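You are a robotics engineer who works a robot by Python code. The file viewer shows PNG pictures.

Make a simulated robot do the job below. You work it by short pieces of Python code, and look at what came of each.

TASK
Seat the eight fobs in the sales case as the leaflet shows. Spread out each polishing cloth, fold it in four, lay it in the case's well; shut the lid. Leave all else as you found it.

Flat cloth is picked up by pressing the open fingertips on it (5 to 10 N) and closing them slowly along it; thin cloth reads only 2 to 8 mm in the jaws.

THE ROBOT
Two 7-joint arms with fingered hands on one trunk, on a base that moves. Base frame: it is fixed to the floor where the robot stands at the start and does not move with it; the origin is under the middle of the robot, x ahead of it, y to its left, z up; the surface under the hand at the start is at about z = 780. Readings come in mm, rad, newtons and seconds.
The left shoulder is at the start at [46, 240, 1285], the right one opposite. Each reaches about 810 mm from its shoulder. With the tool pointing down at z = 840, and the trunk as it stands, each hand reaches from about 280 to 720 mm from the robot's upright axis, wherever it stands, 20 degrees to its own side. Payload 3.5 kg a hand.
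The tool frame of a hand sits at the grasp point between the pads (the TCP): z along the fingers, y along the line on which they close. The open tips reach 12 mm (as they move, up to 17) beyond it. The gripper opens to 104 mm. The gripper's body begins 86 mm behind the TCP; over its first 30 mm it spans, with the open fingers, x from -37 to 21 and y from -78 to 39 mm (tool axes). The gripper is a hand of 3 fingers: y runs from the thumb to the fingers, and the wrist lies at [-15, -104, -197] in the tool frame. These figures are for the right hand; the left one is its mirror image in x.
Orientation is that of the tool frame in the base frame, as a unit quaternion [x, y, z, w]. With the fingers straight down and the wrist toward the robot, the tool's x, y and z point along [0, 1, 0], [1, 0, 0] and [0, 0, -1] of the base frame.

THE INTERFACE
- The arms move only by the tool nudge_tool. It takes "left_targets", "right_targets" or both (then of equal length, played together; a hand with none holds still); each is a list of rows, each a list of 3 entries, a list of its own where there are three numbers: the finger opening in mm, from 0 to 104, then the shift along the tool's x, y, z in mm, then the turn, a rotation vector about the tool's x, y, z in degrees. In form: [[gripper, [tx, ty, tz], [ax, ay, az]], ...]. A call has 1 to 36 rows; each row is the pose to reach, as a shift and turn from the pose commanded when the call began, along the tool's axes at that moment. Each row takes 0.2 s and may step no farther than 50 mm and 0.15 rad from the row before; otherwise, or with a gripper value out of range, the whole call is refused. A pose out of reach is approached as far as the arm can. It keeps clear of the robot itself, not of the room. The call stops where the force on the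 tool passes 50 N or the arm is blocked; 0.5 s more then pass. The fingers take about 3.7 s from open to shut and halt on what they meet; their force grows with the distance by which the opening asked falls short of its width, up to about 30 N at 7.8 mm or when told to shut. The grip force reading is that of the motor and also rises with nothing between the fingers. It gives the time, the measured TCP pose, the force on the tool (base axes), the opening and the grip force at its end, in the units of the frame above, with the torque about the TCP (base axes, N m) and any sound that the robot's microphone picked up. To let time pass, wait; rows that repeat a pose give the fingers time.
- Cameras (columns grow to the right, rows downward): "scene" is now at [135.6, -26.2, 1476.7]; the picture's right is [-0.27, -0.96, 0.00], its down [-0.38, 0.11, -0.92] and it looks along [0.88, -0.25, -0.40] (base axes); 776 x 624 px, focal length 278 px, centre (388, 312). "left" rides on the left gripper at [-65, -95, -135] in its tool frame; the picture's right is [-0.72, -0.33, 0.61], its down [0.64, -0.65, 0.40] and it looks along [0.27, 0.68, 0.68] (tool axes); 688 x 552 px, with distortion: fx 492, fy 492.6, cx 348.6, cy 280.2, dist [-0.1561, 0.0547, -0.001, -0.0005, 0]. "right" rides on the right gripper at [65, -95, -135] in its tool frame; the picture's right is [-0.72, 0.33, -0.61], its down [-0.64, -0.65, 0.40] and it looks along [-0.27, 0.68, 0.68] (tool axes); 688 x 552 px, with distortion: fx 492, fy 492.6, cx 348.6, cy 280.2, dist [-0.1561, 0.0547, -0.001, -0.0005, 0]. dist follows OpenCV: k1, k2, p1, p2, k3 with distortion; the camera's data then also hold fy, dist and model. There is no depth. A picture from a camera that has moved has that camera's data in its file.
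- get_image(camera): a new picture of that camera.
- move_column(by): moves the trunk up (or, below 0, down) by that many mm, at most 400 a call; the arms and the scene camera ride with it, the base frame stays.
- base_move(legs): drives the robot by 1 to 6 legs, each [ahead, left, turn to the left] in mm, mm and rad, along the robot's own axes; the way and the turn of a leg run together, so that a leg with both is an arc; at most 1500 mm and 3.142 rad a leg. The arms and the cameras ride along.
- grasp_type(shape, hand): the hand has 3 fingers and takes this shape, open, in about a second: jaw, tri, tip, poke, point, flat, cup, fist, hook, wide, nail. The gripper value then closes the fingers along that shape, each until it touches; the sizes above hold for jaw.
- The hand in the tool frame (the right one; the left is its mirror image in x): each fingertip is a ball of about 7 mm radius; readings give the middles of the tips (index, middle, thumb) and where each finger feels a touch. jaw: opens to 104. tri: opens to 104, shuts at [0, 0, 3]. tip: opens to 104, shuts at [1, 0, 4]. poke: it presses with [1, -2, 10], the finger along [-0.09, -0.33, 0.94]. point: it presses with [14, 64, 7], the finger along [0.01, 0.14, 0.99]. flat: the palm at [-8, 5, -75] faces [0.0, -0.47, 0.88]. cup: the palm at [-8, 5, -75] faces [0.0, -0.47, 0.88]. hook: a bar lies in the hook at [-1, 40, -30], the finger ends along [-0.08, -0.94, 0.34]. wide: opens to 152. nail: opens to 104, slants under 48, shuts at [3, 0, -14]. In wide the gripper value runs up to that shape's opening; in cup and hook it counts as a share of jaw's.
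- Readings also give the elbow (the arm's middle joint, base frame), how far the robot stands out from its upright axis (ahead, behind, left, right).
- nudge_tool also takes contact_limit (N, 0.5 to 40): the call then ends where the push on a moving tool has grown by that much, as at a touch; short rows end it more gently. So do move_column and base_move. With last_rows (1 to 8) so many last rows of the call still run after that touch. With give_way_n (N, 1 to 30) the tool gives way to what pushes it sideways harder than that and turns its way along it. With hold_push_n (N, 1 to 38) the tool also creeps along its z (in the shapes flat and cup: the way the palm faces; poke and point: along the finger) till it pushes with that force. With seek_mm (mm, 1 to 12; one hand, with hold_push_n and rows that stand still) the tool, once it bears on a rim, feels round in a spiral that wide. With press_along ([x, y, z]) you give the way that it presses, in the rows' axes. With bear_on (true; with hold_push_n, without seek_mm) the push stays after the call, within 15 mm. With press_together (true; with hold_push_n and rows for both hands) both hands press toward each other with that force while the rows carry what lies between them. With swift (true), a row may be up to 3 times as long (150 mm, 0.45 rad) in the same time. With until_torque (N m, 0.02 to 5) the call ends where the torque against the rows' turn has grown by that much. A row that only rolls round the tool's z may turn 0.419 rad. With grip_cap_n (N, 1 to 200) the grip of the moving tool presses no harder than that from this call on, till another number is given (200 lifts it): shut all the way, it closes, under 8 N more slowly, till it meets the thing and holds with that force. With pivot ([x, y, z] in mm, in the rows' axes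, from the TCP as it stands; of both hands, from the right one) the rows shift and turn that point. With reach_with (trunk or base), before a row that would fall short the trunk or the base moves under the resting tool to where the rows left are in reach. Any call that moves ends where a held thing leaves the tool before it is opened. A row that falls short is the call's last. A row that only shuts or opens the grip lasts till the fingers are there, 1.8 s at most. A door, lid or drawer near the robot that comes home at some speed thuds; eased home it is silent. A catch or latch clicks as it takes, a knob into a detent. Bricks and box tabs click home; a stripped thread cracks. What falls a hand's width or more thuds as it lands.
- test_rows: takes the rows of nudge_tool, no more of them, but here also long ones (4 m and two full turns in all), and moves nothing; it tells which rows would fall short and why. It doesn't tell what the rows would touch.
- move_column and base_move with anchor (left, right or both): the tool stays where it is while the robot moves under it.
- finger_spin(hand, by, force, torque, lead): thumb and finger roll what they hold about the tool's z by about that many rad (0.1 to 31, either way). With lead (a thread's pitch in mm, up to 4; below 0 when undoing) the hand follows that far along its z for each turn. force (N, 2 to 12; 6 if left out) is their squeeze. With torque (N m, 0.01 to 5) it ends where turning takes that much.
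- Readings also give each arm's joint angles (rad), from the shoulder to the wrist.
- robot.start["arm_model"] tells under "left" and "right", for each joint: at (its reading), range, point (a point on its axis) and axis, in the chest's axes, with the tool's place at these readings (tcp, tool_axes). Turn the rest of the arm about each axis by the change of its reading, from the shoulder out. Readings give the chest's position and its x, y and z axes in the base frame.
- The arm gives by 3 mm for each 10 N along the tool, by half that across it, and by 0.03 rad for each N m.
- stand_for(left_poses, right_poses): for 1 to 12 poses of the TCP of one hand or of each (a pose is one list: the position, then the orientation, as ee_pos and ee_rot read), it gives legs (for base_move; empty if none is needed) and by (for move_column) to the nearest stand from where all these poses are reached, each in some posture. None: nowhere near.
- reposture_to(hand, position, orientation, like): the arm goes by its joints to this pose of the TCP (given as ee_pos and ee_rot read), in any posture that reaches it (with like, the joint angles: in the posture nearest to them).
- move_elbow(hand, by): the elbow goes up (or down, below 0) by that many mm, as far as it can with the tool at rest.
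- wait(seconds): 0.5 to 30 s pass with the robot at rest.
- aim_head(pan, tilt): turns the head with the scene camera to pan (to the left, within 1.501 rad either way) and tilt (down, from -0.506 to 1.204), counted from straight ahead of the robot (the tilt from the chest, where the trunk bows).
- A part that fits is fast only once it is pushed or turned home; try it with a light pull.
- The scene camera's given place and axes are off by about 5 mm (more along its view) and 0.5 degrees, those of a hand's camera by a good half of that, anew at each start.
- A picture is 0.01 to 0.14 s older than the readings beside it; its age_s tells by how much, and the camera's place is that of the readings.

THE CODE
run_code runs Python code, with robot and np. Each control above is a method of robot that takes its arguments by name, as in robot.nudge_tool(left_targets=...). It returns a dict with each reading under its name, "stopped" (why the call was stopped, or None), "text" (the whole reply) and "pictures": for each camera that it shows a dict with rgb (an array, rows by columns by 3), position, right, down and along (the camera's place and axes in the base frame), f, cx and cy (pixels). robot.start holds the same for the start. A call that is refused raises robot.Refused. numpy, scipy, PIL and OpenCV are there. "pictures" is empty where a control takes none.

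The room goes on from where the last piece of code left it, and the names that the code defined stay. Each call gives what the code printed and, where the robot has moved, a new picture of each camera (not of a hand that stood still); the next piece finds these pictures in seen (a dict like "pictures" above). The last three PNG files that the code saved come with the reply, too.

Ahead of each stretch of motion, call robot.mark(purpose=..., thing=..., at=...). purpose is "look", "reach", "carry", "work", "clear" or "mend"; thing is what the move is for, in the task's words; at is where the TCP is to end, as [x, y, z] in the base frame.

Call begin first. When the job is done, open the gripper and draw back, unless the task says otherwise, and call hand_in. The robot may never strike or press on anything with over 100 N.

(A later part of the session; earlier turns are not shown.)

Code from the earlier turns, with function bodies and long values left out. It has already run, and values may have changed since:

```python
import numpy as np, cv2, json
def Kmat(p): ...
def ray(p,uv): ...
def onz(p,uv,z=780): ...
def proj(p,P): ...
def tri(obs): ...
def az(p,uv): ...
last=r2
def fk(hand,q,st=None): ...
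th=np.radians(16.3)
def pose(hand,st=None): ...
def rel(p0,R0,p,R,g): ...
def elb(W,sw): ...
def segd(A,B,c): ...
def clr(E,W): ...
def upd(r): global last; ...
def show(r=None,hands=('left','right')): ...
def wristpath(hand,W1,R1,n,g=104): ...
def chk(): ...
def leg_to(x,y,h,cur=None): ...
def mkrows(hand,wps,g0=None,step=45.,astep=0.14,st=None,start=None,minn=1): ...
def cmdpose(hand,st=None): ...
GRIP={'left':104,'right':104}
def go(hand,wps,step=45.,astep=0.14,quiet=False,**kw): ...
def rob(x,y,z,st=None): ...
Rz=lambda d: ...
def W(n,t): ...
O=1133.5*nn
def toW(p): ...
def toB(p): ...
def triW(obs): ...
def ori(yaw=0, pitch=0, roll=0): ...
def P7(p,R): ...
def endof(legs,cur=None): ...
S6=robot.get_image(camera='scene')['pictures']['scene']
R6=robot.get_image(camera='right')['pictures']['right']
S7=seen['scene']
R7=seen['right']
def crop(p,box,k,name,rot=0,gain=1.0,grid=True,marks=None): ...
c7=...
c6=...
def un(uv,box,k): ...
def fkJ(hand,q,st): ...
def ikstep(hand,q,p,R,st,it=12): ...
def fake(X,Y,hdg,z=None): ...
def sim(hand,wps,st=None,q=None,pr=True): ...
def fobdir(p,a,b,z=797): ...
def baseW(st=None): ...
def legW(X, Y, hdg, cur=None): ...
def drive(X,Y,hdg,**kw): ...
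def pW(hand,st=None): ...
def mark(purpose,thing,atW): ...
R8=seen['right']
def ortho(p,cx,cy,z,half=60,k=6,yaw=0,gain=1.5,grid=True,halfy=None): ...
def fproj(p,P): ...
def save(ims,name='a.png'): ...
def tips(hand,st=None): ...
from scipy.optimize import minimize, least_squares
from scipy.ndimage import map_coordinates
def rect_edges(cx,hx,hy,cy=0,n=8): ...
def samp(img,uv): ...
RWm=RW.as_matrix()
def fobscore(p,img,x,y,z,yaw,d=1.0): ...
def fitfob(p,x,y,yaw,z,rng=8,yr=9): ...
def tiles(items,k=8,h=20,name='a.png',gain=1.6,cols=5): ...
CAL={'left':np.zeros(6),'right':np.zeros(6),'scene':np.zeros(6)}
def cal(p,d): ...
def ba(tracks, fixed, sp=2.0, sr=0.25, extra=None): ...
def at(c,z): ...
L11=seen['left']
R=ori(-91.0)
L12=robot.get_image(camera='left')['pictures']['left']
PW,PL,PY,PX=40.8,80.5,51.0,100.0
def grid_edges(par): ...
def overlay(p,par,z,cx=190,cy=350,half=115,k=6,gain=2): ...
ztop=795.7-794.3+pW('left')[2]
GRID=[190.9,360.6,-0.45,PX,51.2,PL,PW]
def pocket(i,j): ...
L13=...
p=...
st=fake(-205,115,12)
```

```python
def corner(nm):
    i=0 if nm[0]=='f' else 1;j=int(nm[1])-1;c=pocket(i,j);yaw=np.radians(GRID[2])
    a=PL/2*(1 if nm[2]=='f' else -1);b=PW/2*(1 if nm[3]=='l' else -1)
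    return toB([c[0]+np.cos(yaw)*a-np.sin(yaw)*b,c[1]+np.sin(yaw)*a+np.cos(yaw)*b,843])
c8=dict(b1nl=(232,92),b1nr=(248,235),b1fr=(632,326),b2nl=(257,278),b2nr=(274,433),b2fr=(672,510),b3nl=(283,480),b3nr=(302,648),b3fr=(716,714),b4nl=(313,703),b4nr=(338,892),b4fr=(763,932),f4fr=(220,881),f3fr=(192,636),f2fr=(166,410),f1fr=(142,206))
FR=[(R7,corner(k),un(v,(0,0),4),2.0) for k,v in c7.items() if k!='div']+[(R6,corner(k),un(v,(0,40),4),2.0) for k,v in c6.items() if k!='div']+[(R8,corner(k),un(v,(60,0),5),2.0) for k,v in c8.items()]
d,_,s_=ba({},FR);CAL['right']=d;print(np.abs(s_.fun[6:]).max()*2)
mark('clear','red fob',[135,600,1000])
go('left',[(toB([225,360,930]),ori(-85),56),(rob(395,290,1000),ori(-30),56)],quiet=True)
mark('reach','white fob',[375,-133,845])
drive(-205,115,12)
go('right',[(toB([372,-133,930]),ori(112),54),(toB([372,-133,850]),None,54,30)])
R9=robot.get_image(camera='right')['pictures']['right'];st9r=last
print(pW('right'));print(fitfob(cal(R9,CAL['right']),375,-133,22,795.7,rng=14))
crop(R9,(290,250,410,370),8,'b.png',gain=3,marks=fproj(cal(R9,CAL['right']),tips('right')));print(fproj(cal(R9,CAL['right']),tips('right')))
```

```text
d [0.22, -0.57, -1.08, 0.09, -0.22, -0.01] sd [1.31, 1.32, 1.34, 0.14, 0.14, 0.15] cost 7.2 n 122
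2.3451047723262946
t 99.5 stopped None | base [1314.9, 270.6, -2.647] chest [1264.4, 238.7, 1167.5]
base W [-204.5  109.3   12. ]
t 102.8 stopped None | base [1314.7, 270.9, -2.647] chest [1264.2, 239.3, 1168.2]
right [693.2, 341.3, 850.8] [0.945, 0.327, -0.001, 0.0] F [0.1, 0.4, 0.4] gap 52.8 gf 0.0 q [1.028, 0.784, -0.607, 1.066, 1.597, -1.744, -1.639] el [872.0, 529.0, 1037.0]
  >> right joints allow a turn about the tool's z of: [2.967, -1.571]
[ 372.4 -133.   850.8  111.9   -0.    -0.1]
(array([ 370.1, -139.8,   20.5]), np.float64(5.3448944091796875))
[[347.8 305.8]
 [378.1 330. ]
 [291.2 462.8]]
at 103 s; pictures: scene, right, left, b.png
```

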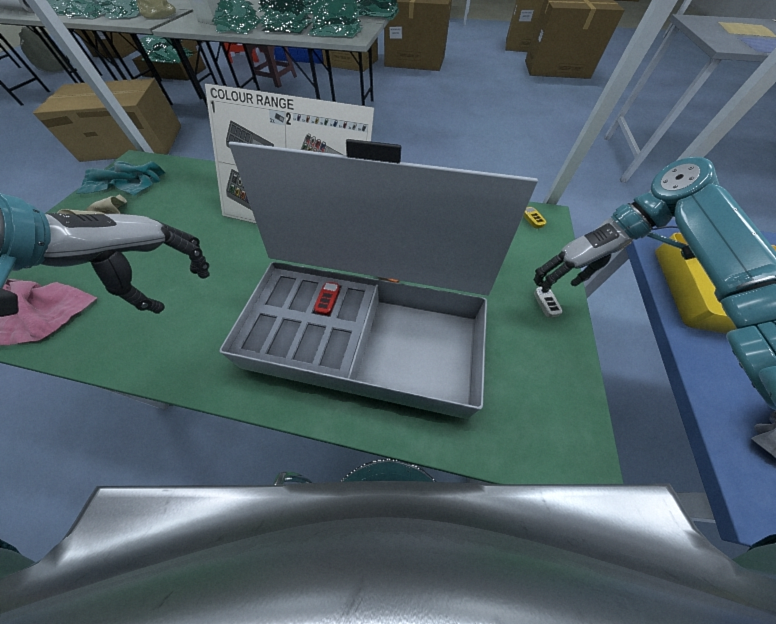

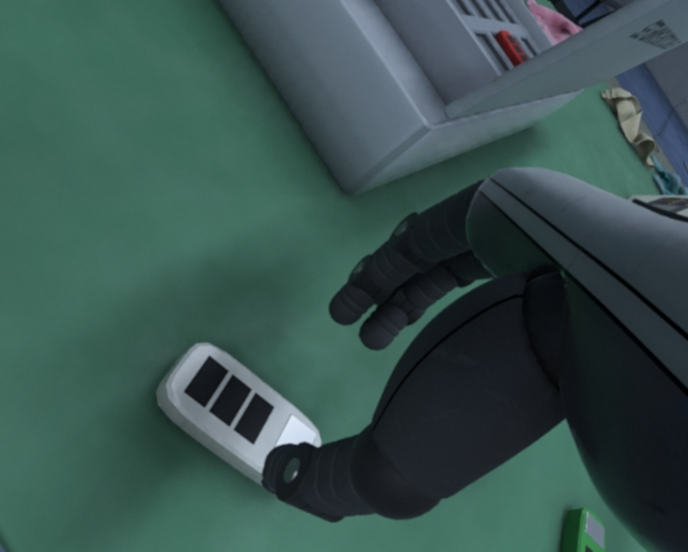

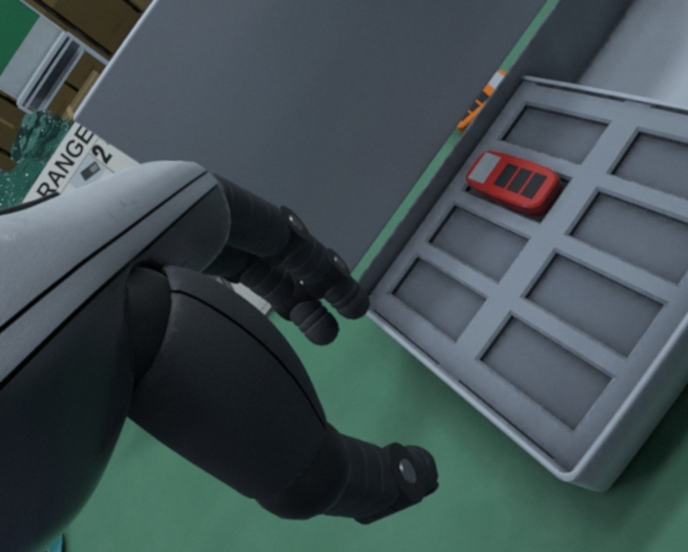

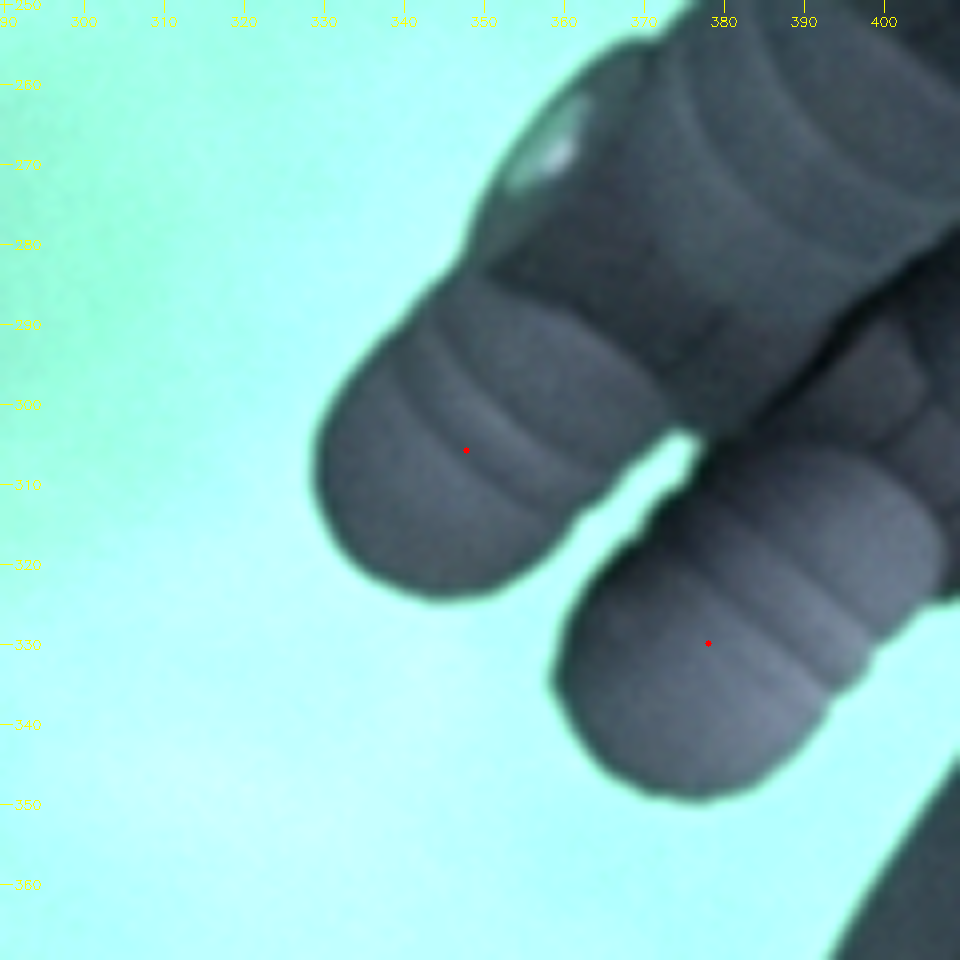

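```python
tp=tips('right',st9r)
FR+=[(R9,tp[0],(346,306.8),1.0),(R9,tp[1],(376.2,332),1.0)]
d,_,s_=ba({},FR);CAL['right']=d
def pic(h):
    return cal(robot.get_image(camera=h)['pictures'][h],CAL[h])
def go2(wl,wr,step=45.,astep=0.14,quiet=False,**kw):
    a=mkrows('left',wl,step=step,astep=astep);b=mkrows('right',wr,step=step,astep=astep);n=max(len(a),len(b))
    a+= [a[-1]]*(n-len(a));b+=[b[-1]]*(n-len(b))
    r=upd(robot.nudge_tool(left_targets=a,right_targets=b,**kw));GRIP['left']=a[-1][0];GRIP['right']=b[-1][0]
    if not quiet: show()
    return r
SG={'left':1,'right':-1}
HELD={}
def pickw(hand,name,f,zg=794.8):
    R=ori(f[2]-90*SG[hand]);c=toB([f[0],f[1],0])-R.apply([1.5*SG[hand],-0.3,0])
    mark('reach',name+' fob',[f[0],f[1],zg])
    go(hand,[(at(c,818),R,52,20),(at(c,zg),R,52,10),(at(c,zg),R,52),(at(c,zg),R,24),(at(c,zg),R,24)],grip_cap_n=10)
    HELD[hand]=795.7-pW(hand)[2]
    return 28<last[hand+'_finger_gap']<38
def inhand(hand,p=None):
    w=pW(hand);R=pose(hand)[1];g=toW(pose(hand)[0]+R.apply([1.5*SG[hand],0,0]))
    v,sc=fitfob(p or pic(hand),g[0],g[1],w[3]+90*SG[hand],w[2]+HELD[hand],rng=4,yr=4.5);print('fob in hand',v,round(sc,1),'tcp',w);return v,w
v,sc=fitfob(cal(R9,CAL['right']),370,-140,20.5,795.7,rng=2,yr=0);print(v)
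if pickw('right','white',v):
    pk=pocket(1,1);mark('carry','white fob',[pk[0],pk[1],856]);w=pW('right')
    go2([(toB([60,560,1010]),None,56)],[(toB([w[0],w[1],830]),None,24,20),(toB([330,-130,900]),None,24),(toB([215,-70,925]),ori(98),24),(toB([215,300,915]),ori(89.5),24),(toB([pk[0]-1.5,pk[1],895]),None,24,35),(toB([pk[0]-1.5,pk[1],870]),None,24,15)])
    R10=pic('right');inhand('right',R10);save(overlay(R10,GRID,843,cy=380))
```

```text
d [1.16, -1.29, -0.99, 0.05, -0.29, -0.1] sd [0.55, 0.59, 1.25, 0.11, 0.11, 0.12] cost 8.0 n 126
[ 370.2 -138.9   20.6]
t 105.5 stopped None | base [1314.7, 270.9, -2.647] chest [1264.2, 239.3, 1168.2]
right [695.8, 348.6, 795.1] [0.949, 0.317, 0.002, 0.0] F [0.5, -0.7, -0.2] gap 32.9 gf 10.0 q [0.956, 0.749, -0.613, 0.965, 1.564, -1.658, -1.742] el [880.0, 524.0, 1019.0]
  >> left_mean force: [-0.34, 1.03, -1.12]
  >> right_mean force: [0.58, -0.47, 0.0]
  >> right_touch: [[6.4, 16.2, 3.1], [-10.8, 18.2, 3.5], [0.3, -17.2, 3.2]]
  >> right joints allow a turn about the tool's z of: [3.142, -1.396]
t 110.1 stopped None | base [1314.7, 270.9, -2.647] chest [1264.2, 239.3, 1167.9]
left [1187.9, -236.1, 1010.2] [-0.693, 0.721, 0.002, -0.003] F [0.3, 1.1, -0.6] gap 54.9 gf 0.0 q [0.03, 0.965, 0.757, 2.321, 1.506, -1.733, -0.087] el [1484.0, -210.0, 1008.0]
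right [966.5, -119.2, 868.6] [0.991, 0.137, -0.002, -0.001] F [0.7, 0.0, -0.1] gap 30.8 gf 10.2 q [1.306, -0.117, -1.283, 1.148, 1.164, -1.047, -0.202] el [922.0, 256.0, 1050.0]
  >> right_touch: [[6.1, 18.0, 4.8], [-11.2, 18.4, 2.9], [0.3, -18.8, 3.2]]
  >> left joints allow a turn about the tool's z of: [1.745, -0.524]
  >> right joints allow a turn about the tool's z of: [1.396, -0.524]
fob in hand [242.5 384.8   1.4] 4.8 tcp [239.3 385.7 868.6  89.4  -0.1  -0.2]
at 110 s; pictures: scene, right, left, a.png
```

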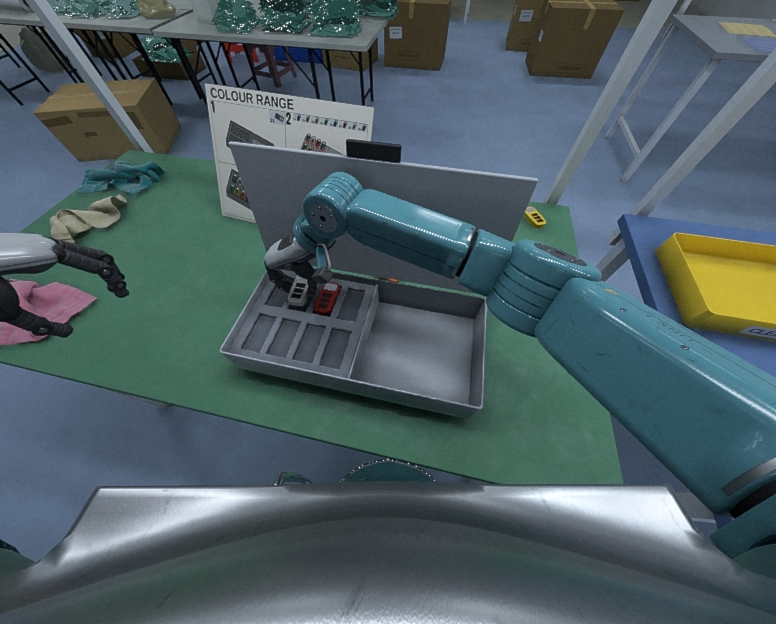

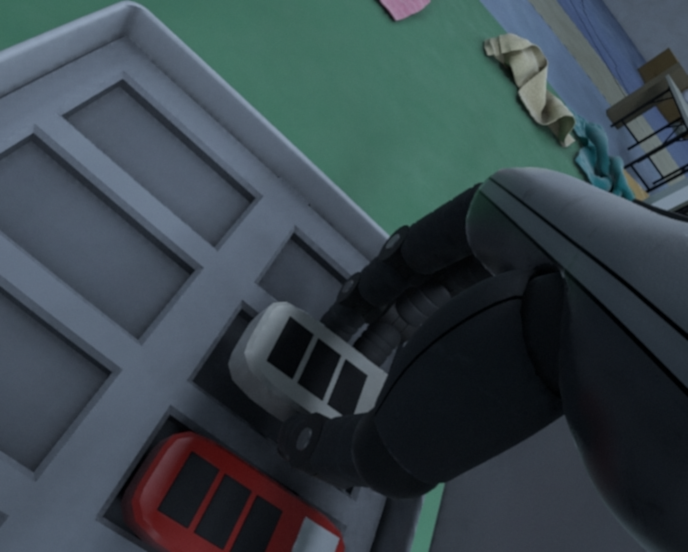

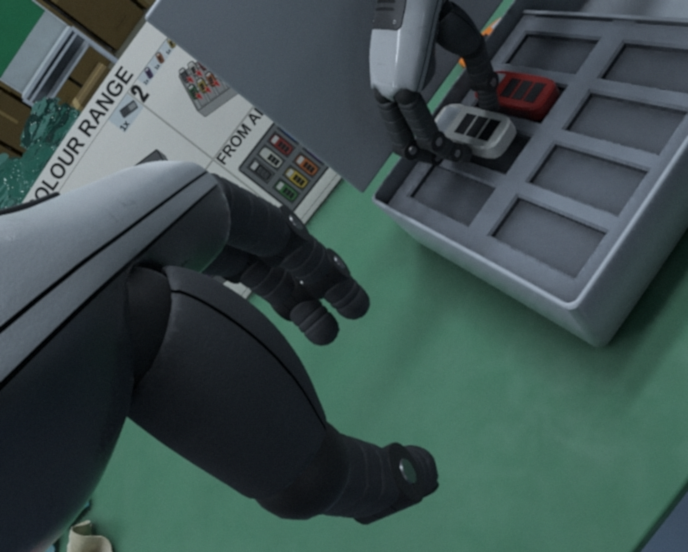

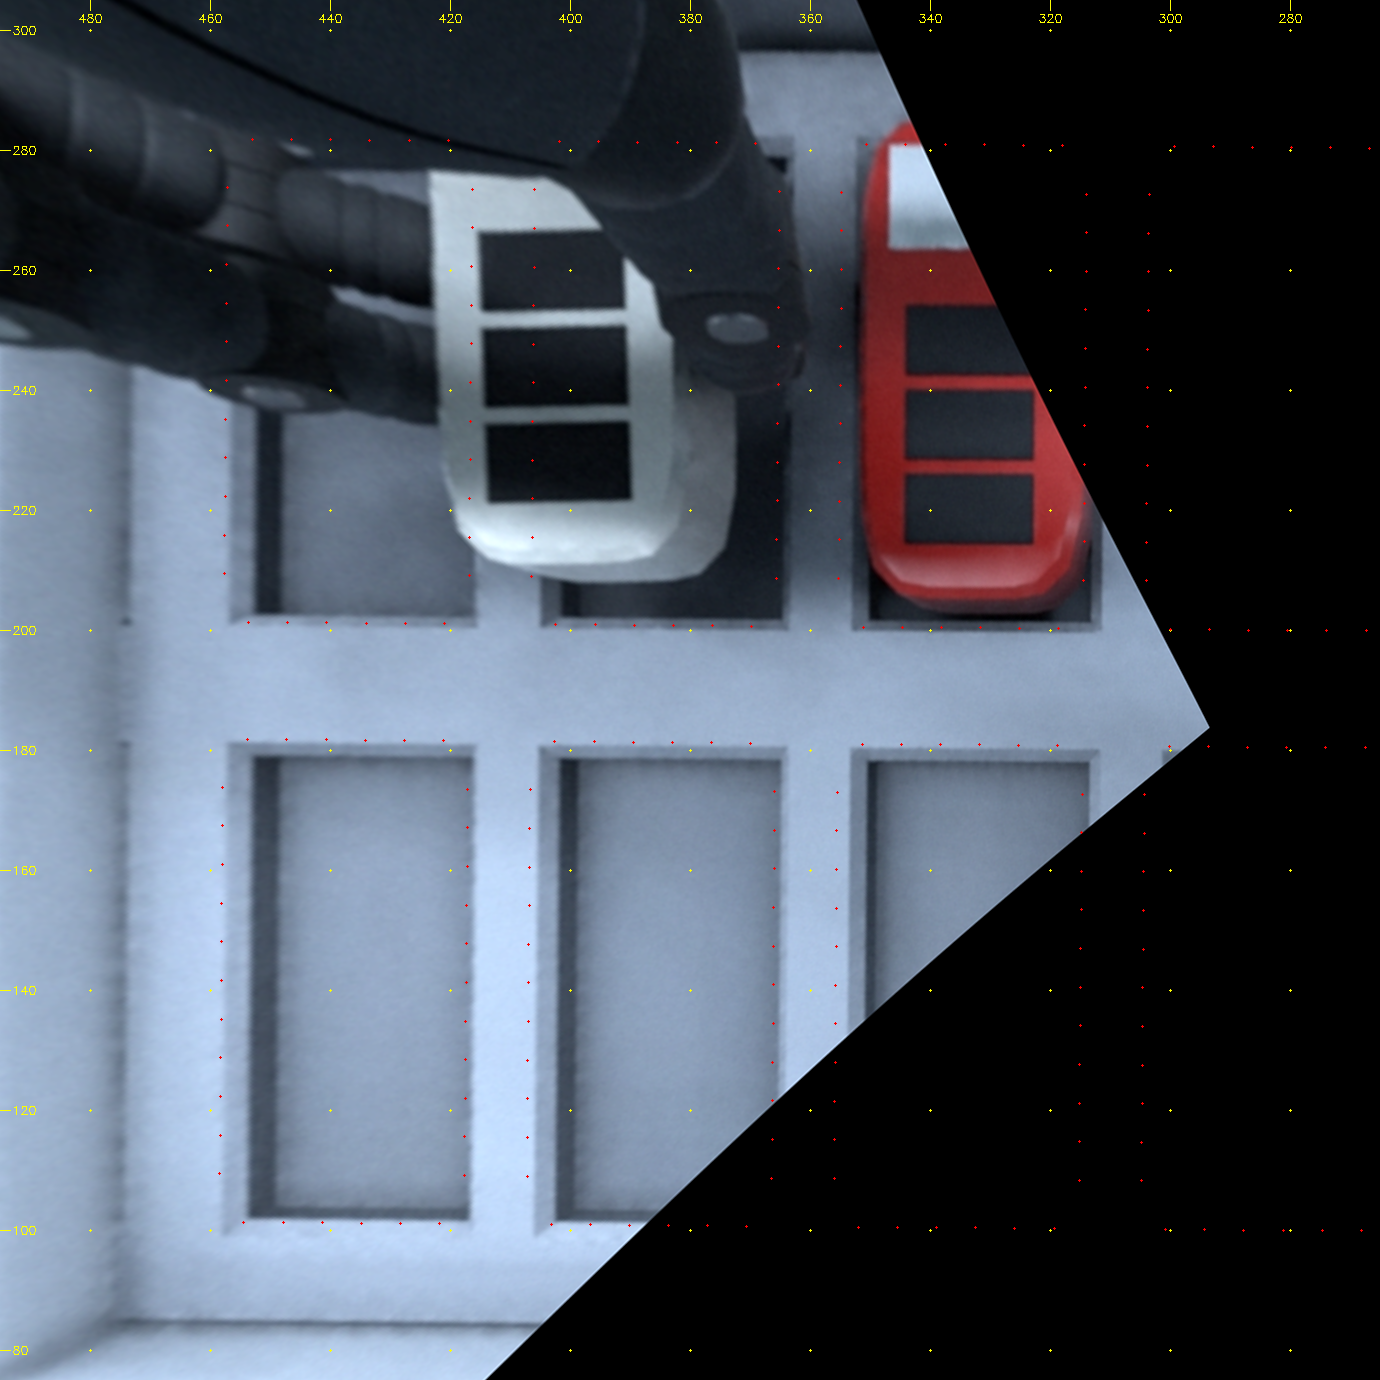

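```python
def grid_model():
    P=[];N=[];I=[];k=0
    for inset,dz in ((0,0),(2.0,-2.0)):
        for i in (0,1):
            for j in range(4):
                cx,cy=(i-.5)*PX,(1.5-j)*51.2;hx,hy=PL/2-inset,PW/2-inset
                for s_ in (1,-1):
                    for t in np.linspace(-.8,.8,8): P.append((cx+s_*hx,cy+t*hy,dz));N.append((s_,0,0));I.append(k)
                    k+=1
                    for hf in (-1,1):
                        for t in np.linspace(.05,.9,8): P.append((cx+hf*t*hx,cy+s_*hy,dz));N.append((0,s_,0));I.append(k)
                        k+=1
    return np.array(P),np.array(N,float),np.array(I)
GM=grid_model()
def gridscore(p,img,v,d=0.6):
    P,N,I=GM;M=Rz(v[2]).as_matrix()
    Q=(np.vstack([P-N*d,P+N*d])@M.T+[v[0],v[1],v[3]])@RWm.T+O;uv=fproj(p,Q);n=len(P)
    g=map_coordinates(img,[uv[:,1],uv[:,0]],order=1,mode='nearest');df=(g[:n]-g[n:])
    ok=(uv[:n,0]>2)&(uv[:n,0]<685)&(uv[:n,1]>2)&(uv[:n,1]<549)
    m=np.abs((df*ok).reshape(-1,8).mean(1));return np.sum(np.tanh(m/0.12))
def fitgrid(p,rng=3):
    img=np.log(cv2.GaussianBlur(p['rgb'].astype(np.float32).mean(2),(0,0),0.7)+8)
    c=[(gridscore(p,img,[GRID[0]+a,GRID[1]+b,GRID[2],843+z]),a,b,z) for a in np.arange(-rng,rng+.1,1) for b in np.arange(-rng,rng+.1,1) for z in (-2,0,2,4)]
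    c.sort(reverse=True);best=None
    for c0 in c[:4]:
        x0=np.array([GRID[0]+c0[1],GRID[1]+c0[2],GRID[2],843+c0[3]])
        r=minimize(lambda v:-gridscore(p,img,v),x0,method='Nelder-Mead',options=dict(xatol=0.03,fatol=1e-3,initial_simplex=np.vstack([x0,x0+np.eye(4)*[.6,.6,.3,1]])))
        if best is None or r.fun<best.fun: best=r
    return best.x,-best.fun
for nm,p in (('L11',cal(L11,CAL['left'])),('L12',cal(L12,CAL['left'])),('L13',cal(L13,CAL['left'])),('R8',cal(R8,CAL['right'])),('R7',cal(R7,CAL['right'])),('R10',R10),('Lnow',pic('left'))):
    v,sc=fitgrid(p);print(nm,v.round(2).tolist(),round(sc,1))
```

```text
L11 [190.71, 360.79, -0.42, 843.38] 44.4
L12 [190.62, 360.94, -0.22, 843.13] 44.0
L13 [190.81, 360.79, -0.41, 843.54] 49.2
R8 [190.27, 360.42, -0.45, 842.23] 64.5
R7 [190.88, 360.34, -0.43, 843.52] 73.1
R10 [190.29, 359.08, -0.59, 842.41] 47.7
Lnow [191.34, 358.73, -0.45, 842.56] 69.8
at 110 s; pictures: none, as the robot has not moved
```

```python
def seat(hand,name,i,j,open_=41,lift=30):
    p=pic(hand);g,sc=fitgrid(p);print('grid',g.round(2).tolist(),round(sc,1))
    assert sc>15 and abs(g[3]-843)<2.5
    GRID[0],GRID[1]=g[0],g[1];pk=pocket(i,j)
    f,w=inhand(hand,p);da=GRID[2]-f[2]
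    off=Rz(da).apply([f[0]-w[0],f[1]-w[1],0]);t=pk-off[:2];R=ori(w[3]+da)
    print('correction',(t-w[:2]).round(2).tolist(),round(da,2));assert np.abs(t-w[:2]).max()<7
    mark('carry',name+' fob',[t[0],t[1],855])
    go(hand,[(toB([t[0],t[1],863]),R,24,6),(toB([t[0],t[1],860]),R,24,3),(toB([t[0],t[1],851]),R,24,1.5)],contact_limit=3,quiet=True)
    w=pW(hand);print('touch at',w,last['stopped'] is not None)
    if w[2]>856.6: print('TOO HIGH');return False
    mark('clear',name+' fob',[t[0],t[1],855+lift]);q,_=pose(hand)
    go(hand,[(q+[0,0,0.7],R,open_),(q+[0,0,0.7],R,open_),(q+[0,0,lift],R,open_,15)],quiet=True)
    print('seated',fitfob(pic(hand),pk[0],pk[1],0,853,rng=4,yr=0),pk);return True
if seat('right','white',1,1):
    mark('reach','blue fob',[453,-3,845])
    go('right',[(toB([215,370,925]),None,52),(toB([205,-70,935]),ori(78),52),(toB([400,-95,915]),ori(60),52),(toB([456,-15,870]),ori(59),52,35)])
    R11=pic('right');print(pW('right'),toW(R11['position']));print(fitfob(R11,453,-2,-33,795.7,rng=12))
```

```text
grid [190.3, 359.1, -0.59, 842.38] 47.8
fob in hand [242.5 384.8   1.4] 4.9 tcp [239.3 385.7 868.6  89.4  -0.1  -0.2]
correction [-1.93, -0.43] -1.85
touch at [237.8 385.7 856.   88.   -0.   -0.1] True
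seated (array([240.4, 383.2,  -0.8]), np.float64(4.644219875335693)) [240.5 384.3]
t 119.0 stopped None | base [1314.7, 271.0, -2.647] chest [1263.9, 239.4, 1167.1]
right [646.8, 205.6, 867.8] [0.992, -0.127, 0.005, 0.002] F [0.3, 0.2, -0.2] gap 51.4 gf 0.1 q [1.454, 0.822, -1.443, 1.258, 1.73, -0.857, -0.518] el [844.0, 515.0, 1105.0]
  >> right joints allow a turn about the tool's z of: [2.793, -0.698]
[455.  -15.8 867.8  59.1   0.2   0.6] [ 351.6  -65.  1005.2]
(array([453.2,   0.4, -35.4]), np.float64(4.960239887237549))
at 119 s; pictures: scene, right
```

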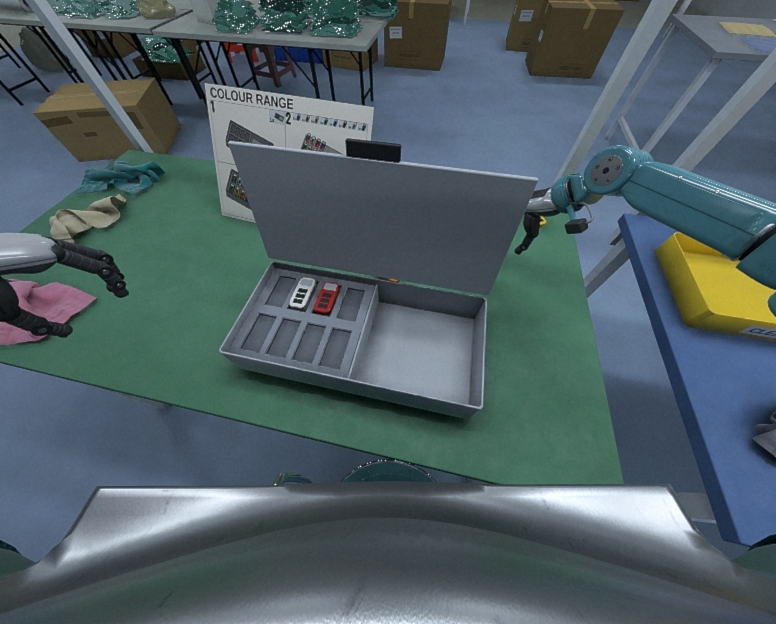

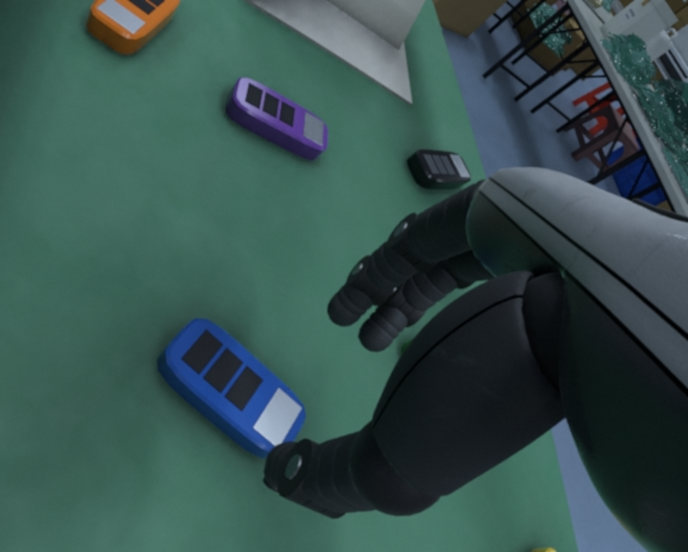

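```python
for nm,g in dict(purple=(482,195,-8),black=(655,225,18),orange=(372,238,-111)).items(): print(nm,fitfob(R11,*g,795.7,rng=12))
R=ori(54.6)
go('right',[(toB([454,-1,840]),R,52,20)],quiet=True)
v,sc=fitfob(pic('right'),453.2,0.4,-35.4,795.7,rng=4,yr=0);print(v,sc)
if pickw('right','blue',v):
    pk=pocket(1,3);mark('carry','blue fob',[pk[0],pk[1],856]);w=pW('right')
    go('right',[(toB([w[0],w[1]-5,830]),None,24,20),(toB([400,-95,900]),ori(60),24),(toB([205,-70,925]),ori(78),24),(toB([215,220,915]),ori(88),24),(toB([pk[0]-2,pk[1],895]),ori(88.5),24,35),(toB([pk[0]-2,pk[1],870]),None,24,15)])
    seat('right','blue',1,3)
```

```text
purple (array([483.1, 195.6,  -7.8]), np.float64(3.572755813598633))
black (array([657.5, 225.8,  21.8]), np.float64(2.243134021759033))
orange (array([ 376. ,  241.9, -110.2]), np.float64(2.528282642364502))
[453.4   0.5 -35.4] 4.147774696350098
t 122.4 stopped None | base [1314.7, 270.9, -2.647] chest [1263.8, 239.1, 1167.0]
right [653.9, 190.3, 794.5] [0.986, -0.167, -0.001, 0.0] F [-0.5, 0.0, 0.2] gap 31.5 gf 9.9 q [1.33, 0.749, -1.475, 1.204, 1.611, -0.688, -0.415] el [849.0, 497.0, 1072.0]
  >> left_mean force: [-0.61, 1.02, -0.77]
  >> right_mean force: [-0.59, -0.09, 0.11]
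  >> right_touch: [[5.9, 18.3, 3.7], [-11.4, 17.8, 3.8], [-0.1, -16.9, 3.1]]
  >> right joints allow a turn about the tool's z of: [0.0, -0.698]
t 127.2 stopped None | base [1314.7, 270.9, -2.647] chest [1263.9, 239.2, 1167.1]
right [938.9, -20.1, 868.9] [0.992, 0.128, 0.002, -0.003] F [0.2, 0.6, -0.1] gap 31.1 gf 9.5 q [1.438, 0.272, -1.517, 1.602, 1.297, -0.913, -0.009] el [855.0, 352.0, 1079.0]
  >> right_touch: [[5.7, 17.0, 4.2], [-10.3, 18.0, 4.0], [-0.1, -17.3, 2.3]]
  >> right joints allow a turn about the tool's z of: [2.443, -1.396]
grid [189.76, 357.95, -0.57, 845.07] 65.7
fob in hand [239.  282.6  -1.4] 2.8 tcp [238.  282.8 868.9  88.4  -0.3   0.3]
correction [0.11, -1.86] 0.92
touch at [238.5 280.3 855.6  89.4  -0.1  -0.2] True
seated (array([238.5, 282.4,  -0.7]), np.float64(4.0186767578125)) [239.2 280.8]
at 131 s; pictures: scene, right
```

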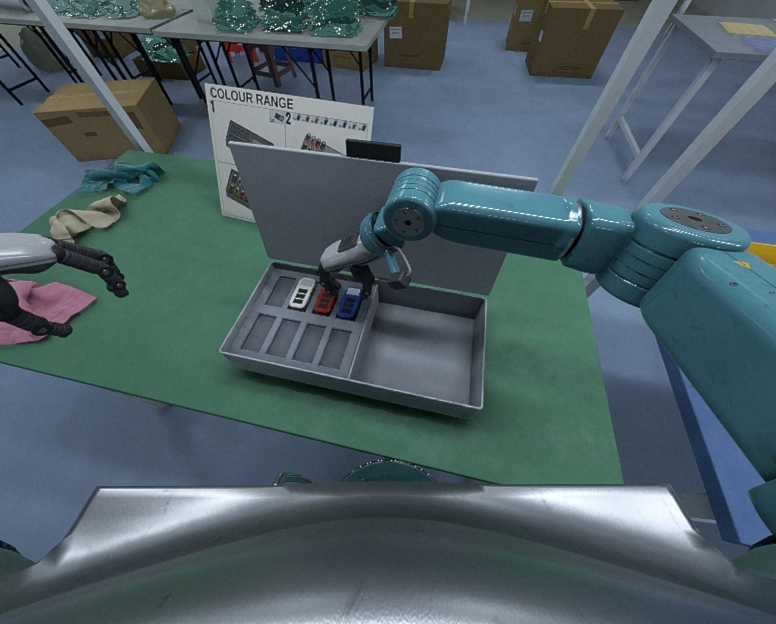

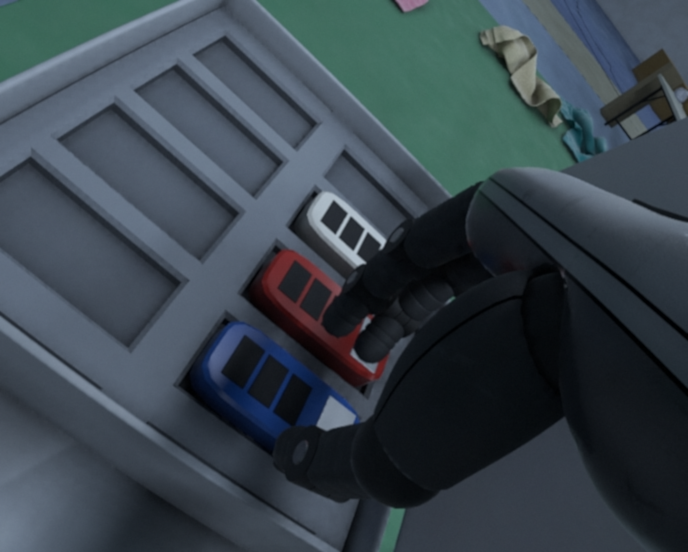

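```python
def orir(yaw,pitch=0,roll=0): return ori(baseW()[2]+yaw,pitch,roll)
mark('clear','blue fob',toW(rob(310,-370,1010)))
go2([(rob(350,340,1010),orir(-15),52)],[(toB([215,270,935]),None,52),(toB([190,0,985]),ori(60),52),(rob(310,-370,1010),orir(15),52)])
print(last['stands out'])
def legsW(poses):
    cur=list(last['robot x, y, heading']);L=[]
    for X,Y,h in poses:
        L.append(legW(X,Y,h,cur));p=toB([X,Y,0]);cur=[p[0],p[1],th+np.pi+np.radians(h)]
    return L
mark('reach','orange fob',[376,242,900])
L=legsW([(-570,200,30),(-600,420,90),(-600,1380,90),(-10,1970,0),(860,1970,0)]);print(np.round(L,2).tolist())
upd(robot.base_move(legs=L));show(hands=[]);print(baseW())
```

```text
t 131.8 stopped None | base [1314.7, 270.9, -2.647] chest [1263.9, 239.2, 1167.1]
left [1170.4, -202.3, 1010.5] [0.772, -0.635, 0.0, 0.002] F [-0.4, -0.4, -0.9] gap 51.8 gf 0.0 q [0.047, 1.019, 0.658, 2.515, 1.36, -1.703, 0.323] el [1482.0, -219.0, 1019.0]
right [957.9, -1.3, 935.0] [0.991, 0.137, -0.001, 0.003] F [0.1, 0.1, -0.1] gap 50.0 gf 0.1 q [1.527, 0.33, -1.438, 1.787, 1.332, -1.026, 0.099] el [844.0, 366.0, 1108.0]
  >> left hand out of reach, approached as far as the arm can: row 2 (row 2: joint 4 at its end (1 is at the shoulder); short by 8.0 mm and 0.052 rad)
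  >> left joints allow a turn about the tool's z of: [3.665, 0.0]
  >> right joints allow a turn about the tool's z of: [2.793, -1.92]
[480.0, 240.0, 580.0, 370.0]
[[-309.91, 216.99, 0.31], [183.81, 142.4, 1.05], [960.0, 0.0, 0.0], [926.77, -0.0, -1.57], [870.0, -0.0, 0.0]]
t 150.2 stopped None | base [822.2, -1822.2, -2.843] chest [766.0, -1841.5, 1167.2]
  >> cut short: leg 4
[ 855.8 1979.7    0.8]
at 150 s; pictures: scene, right, left
```

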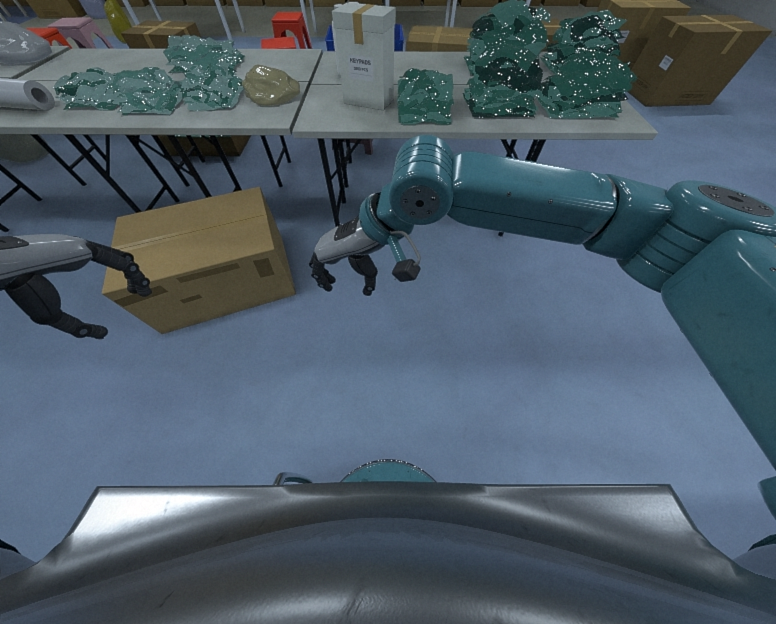

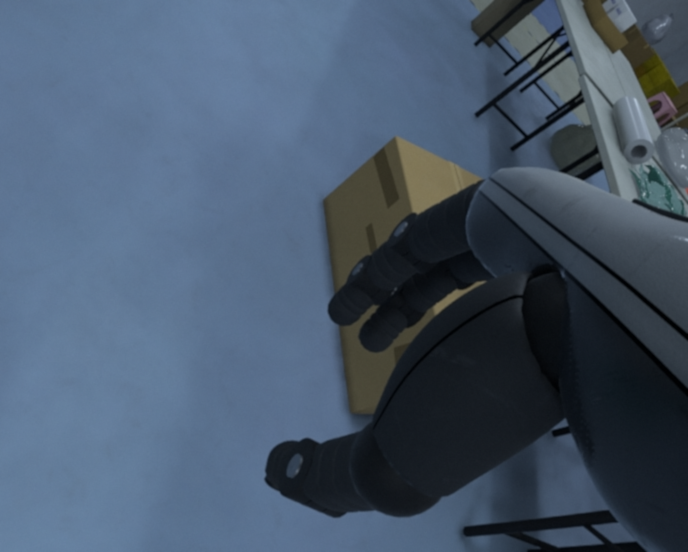

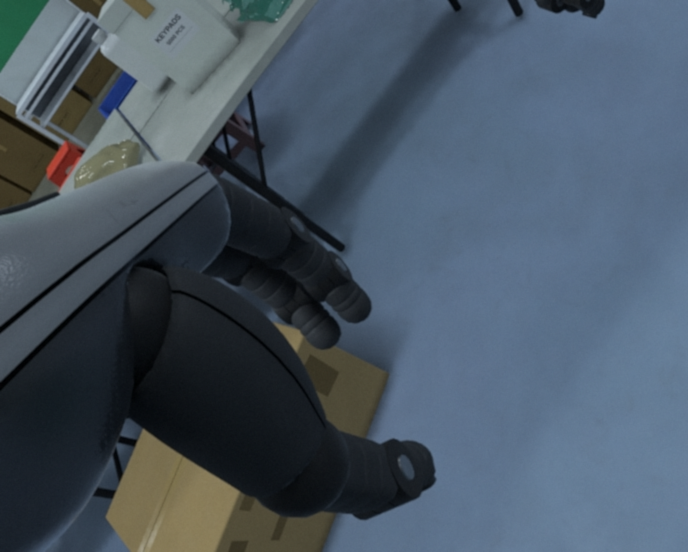

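```python
class Short(Exception): pass
def upd(r):
    global last
    last=r
    if 'out of reach' in r['text'] or 'blocked' in r['text'] or 'bump' in r['text']:
        show(r);raise Short('fell short')
    return r
def chkrows(**kw):
    t=robot.test_rows(**kw)['text'].split('\n')
    return [l for l in t if 'fingertips' not in l]
wl=[(rob(440,270,1010),orir(-15),52)];wr=[(rob(400,-300,940),orir(25),92),(rob(300,-460,925),orir(0),92)]
print(chkrows(left_targets=mkrows('left',wl)),chkrows(right_targets=mkrows('right',wr)))
go2(wl,wr);print(last['stands out'])
L=legsW([(1450,1390,-90),(1450,330,-90),(1450,330,-190),(1130,335,-190)]);print(np.round(L,2).tolist())
upd(robot.base_move(legs=L));show(hands=[]);print(baseW(),pW('left'),pW('right'))
```

```text
['every row is in reach'] ['every row is in reach']
t 153.6 stopped None | base [822.0, -1822.2, -2.843] chest [765.6, -1841.6, 1167.9]
left [480.6, -2209.9, 1009.9] [0.72, -0.694, 0.001, 0.001] F [-0.9, 0.7, -0.3] gap 51.8 gf 0.0 q [0.838, 1.065, -0.339, 2.356, 1.122, -1.625, 0.639] el [780.0, -2360.0, 1061.0]
right [399.4, -1470.5, 925.5] [0.805, -0.593, 0.0, 0.002] F [0.8, 0.0, 0.1] gap 92.0 gf 0.0 q [1.353, 2.201, -1.555, 2.386, 1.297, -0.581, 0.337] el [738.0, -1326.0, 1222.0]
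  >> left joints allow a turn about the tool's z of: [3.665, -2.094]
  >> right joints allow a turn about the tool's z of: [0.349, 0.0]
[510.0, 240.0, 580.0, 560.0]
[[931.47, -3.13, -1.58], [1060.0, -0.0, 0.0], [0.0, 0.0, -1.75], [316.01, 50.64, 0.0]]
t 169.8 stopped None | base [144.6, -337.2, 0.059] chest [203.3, -333.2, 1167.9]
  >> cut short: leg 1
[1089.4  364.2  167.1] [ 602.   197.9 1010.   152.4   -0.     0.2] [897.2 880.2 925.2 167.6   0.1   0.1]
at 170 s; pictures: scene, right, left
```

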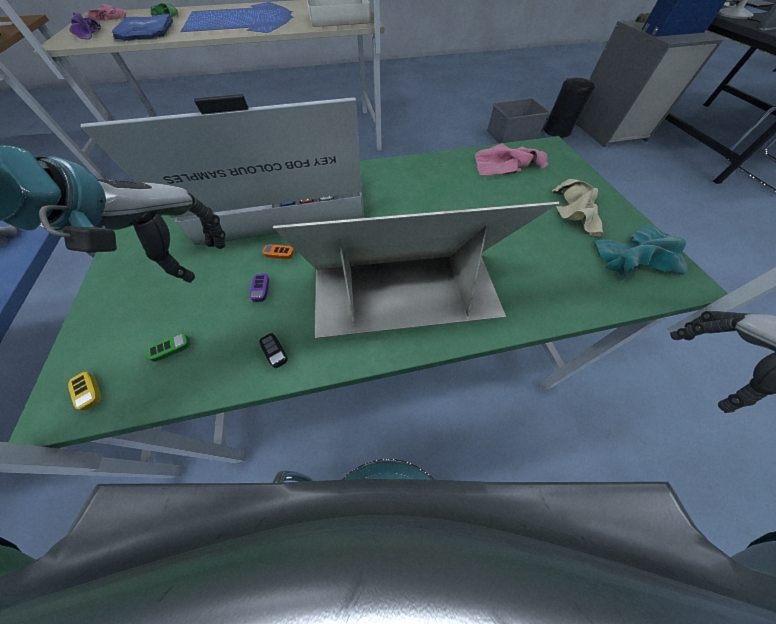

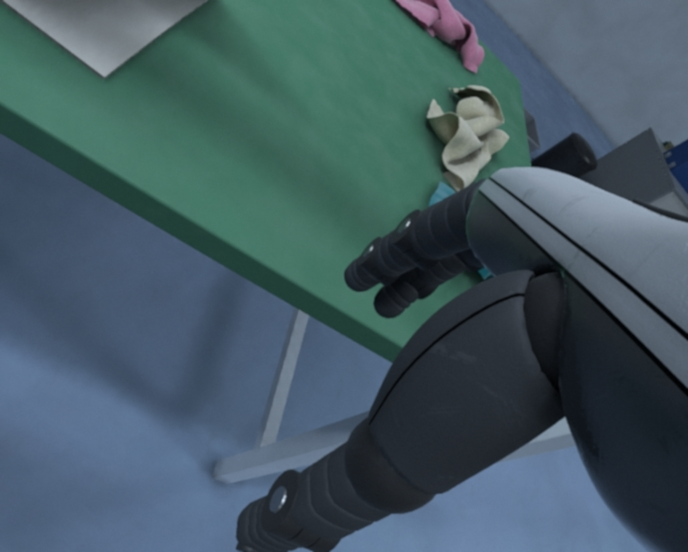

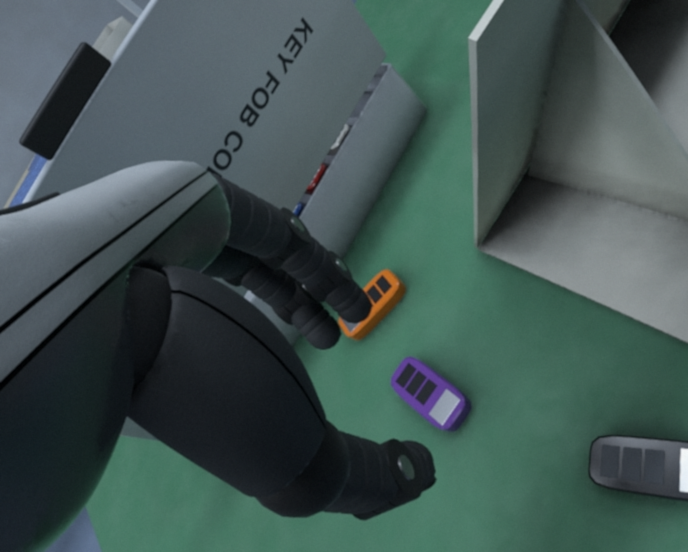

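```python
S14=seen['scene'];L14=cal(seen['left'],CAL['left']);R14=cal(seen['right'],CAL['right'])
print('leaf top',triW([(L14,(472,38)),(S14,(278,228))]),'bot',toW(onz(L14,(480,247),783)))
print('handle',triW([(L14,(84,41)),(S14,(243,96))]),triW([(L14,(20,143)),(S14,(195,100))]))
F={}
for nm,g in dict(purple=(483,195,-8),black=(657,225,21),orange=(376,242,-110)).items(): F[nm]=fitfob(L14,*g,795.7,rng=8)[0];print(nm,F[nm])
for nm,g in dict(purple=(483,195,-8),black=(657,225,21),green=(600,15,107),yellow=(662,-135,29)).items(): print(nm,fitfob(S14,*g,795.7,rng=14))
print('post',toW(onz(S14,[(10,441),(50,447),(724,293),(541,138)],780)))
q,out=sim('left',[(toB([470,200,880]),ori(160)),(toB([392,236,835]),None),(toB([376,242,795]),None),(toB([385,238,820]),None),(toB([480,180,870]),None),(toB([650,130,950]),None)])
print([ (o[1]+o[2].apply([-65,-95,-135])).round().tolist() for o in out[::2]])
```

```text
leaf top (array([ 601.2,  315.9, 1041.6]), [0.5, 0.5]) bot [457.5 329.  783. ]
handle (array([ 351.1,  285.4, 1111. ]), [0.8, 0.8]) (array([ 344.9,  208.7, 1109.9]), [0.3, 0.3])
purple [483.9 193.5  -7.3]
black [656.7 223.6  22.9]
orange [ 376.8  240.  -112.3]
purple (array([478.4, 191.7,  -6.7]), np.float64(1.4503835439682007))
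black (array([650.4, 222.4,  22.6]), np.float64(2.955594539642334))
green (array([597.6,  12.7, 107.1]), np.float64(2.442622184753418))
yellow (array([ 657.8, -122.7,   28.6]), np.float64(3.040153741836548))
post [[ 723.6 -224.   780. ]
 [ 749.2 -152.5  780. ]
 [ 729.2 1254.   780. ]
 [ -23.  1202.4  780. ]]
  tcp [470. 200. 880.] q [0.8, 0.81, -0.55, 1.8, 0.75, -1.3, 0.44] E [ 769.  -25. 1003.] W [ 563.  150. 1077.] err 0 0.00
  tcp [392. 236. 835.] q [0.97, 0.57, -0.65, 1.31, 0.68, -1.13, 0.27] E [726.  49. 998.] W [ 485.  186. 1032.] err 0 0.00
  tcp [376. 242. 795.] q [0.98, 0.49, -0.67, 1.12, 0.67, -1.0, 0.2] E [722.  72. 993.] W [469. 192. 992.] err 0 0.00
  tcp [385. 238. 820.] q [0.97, 0.54, -0.66, 1.24, 0.67, -1.09, 0.24] E [724.  57. 996.] W [ 478.  188. 1017.] err 0 0.00
  tcp [480. 180. 870.] q [0.72, 0.88, -0.52, 1.83, 0.78, -1.26, 0.43] E [ 785.  -42. 1006.] W [ 573.  130. 1067.] err 0 0.00
  tcp [650. 130. 950.] q [0.34, 1.89, -0.42, 2.5, 1.0, -0.76, 1.06] E [ 886. -134. 1253.] W [ 734.   76. 1148.] err 8 0.01
[[694.0, 214.0, 1123.0], [649.0, 220.0, 1080.0], [604.0, 226.0, 1037.0], [556.0, 241.0, 1000.0], [504.0, 265.0, 970.0], [497.0, 267.0, 955.0], [544.0, 238.0, 980.0], [592.0, 209.0, 1005.0], [648.0, 192.0, 1032.0], [705.0, 175.0, 1058.0], [762.0, 159.0, 1085.0]]
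at 170 s; pictures: none, as the robot has not moved
```

```python
mark('reach','orange fob',[377,240,795])
go('left',[(toB([475,195,880]),ori(158),50),(toB([392,234,838]),None,50,30)])
p=pic('left');v,sc=fitfob(p,376.8,240,-112,795.7,rng=6,yr=4.5);print(v,sc)
save(ortho(p,v[0],v[1],795.7,50,5,yaw=v[2]))
```

```text
t 172.0 stopped None | base [145.0, -337.1, 0.059] chest [203.3, -333.2, 1168.0]
left [777.7, -16.5, 838.1] [0.741, 0.671, 0.0, 0.001] F [0.3, 0.2, -0.4] gap 50.4 gf 0.0 q [0.967, 0.571, -0.637, 1.309, 0.71, -1.133, 0.213] el [404.0, 69.0, 999.0]
  >> left joints allow a turn about the tool's z of: [0.873, -1.745]
[ 378.8  239.8 -110.1] 5.058235168457031
at 172 s; pictures: scene, left, a.png
```

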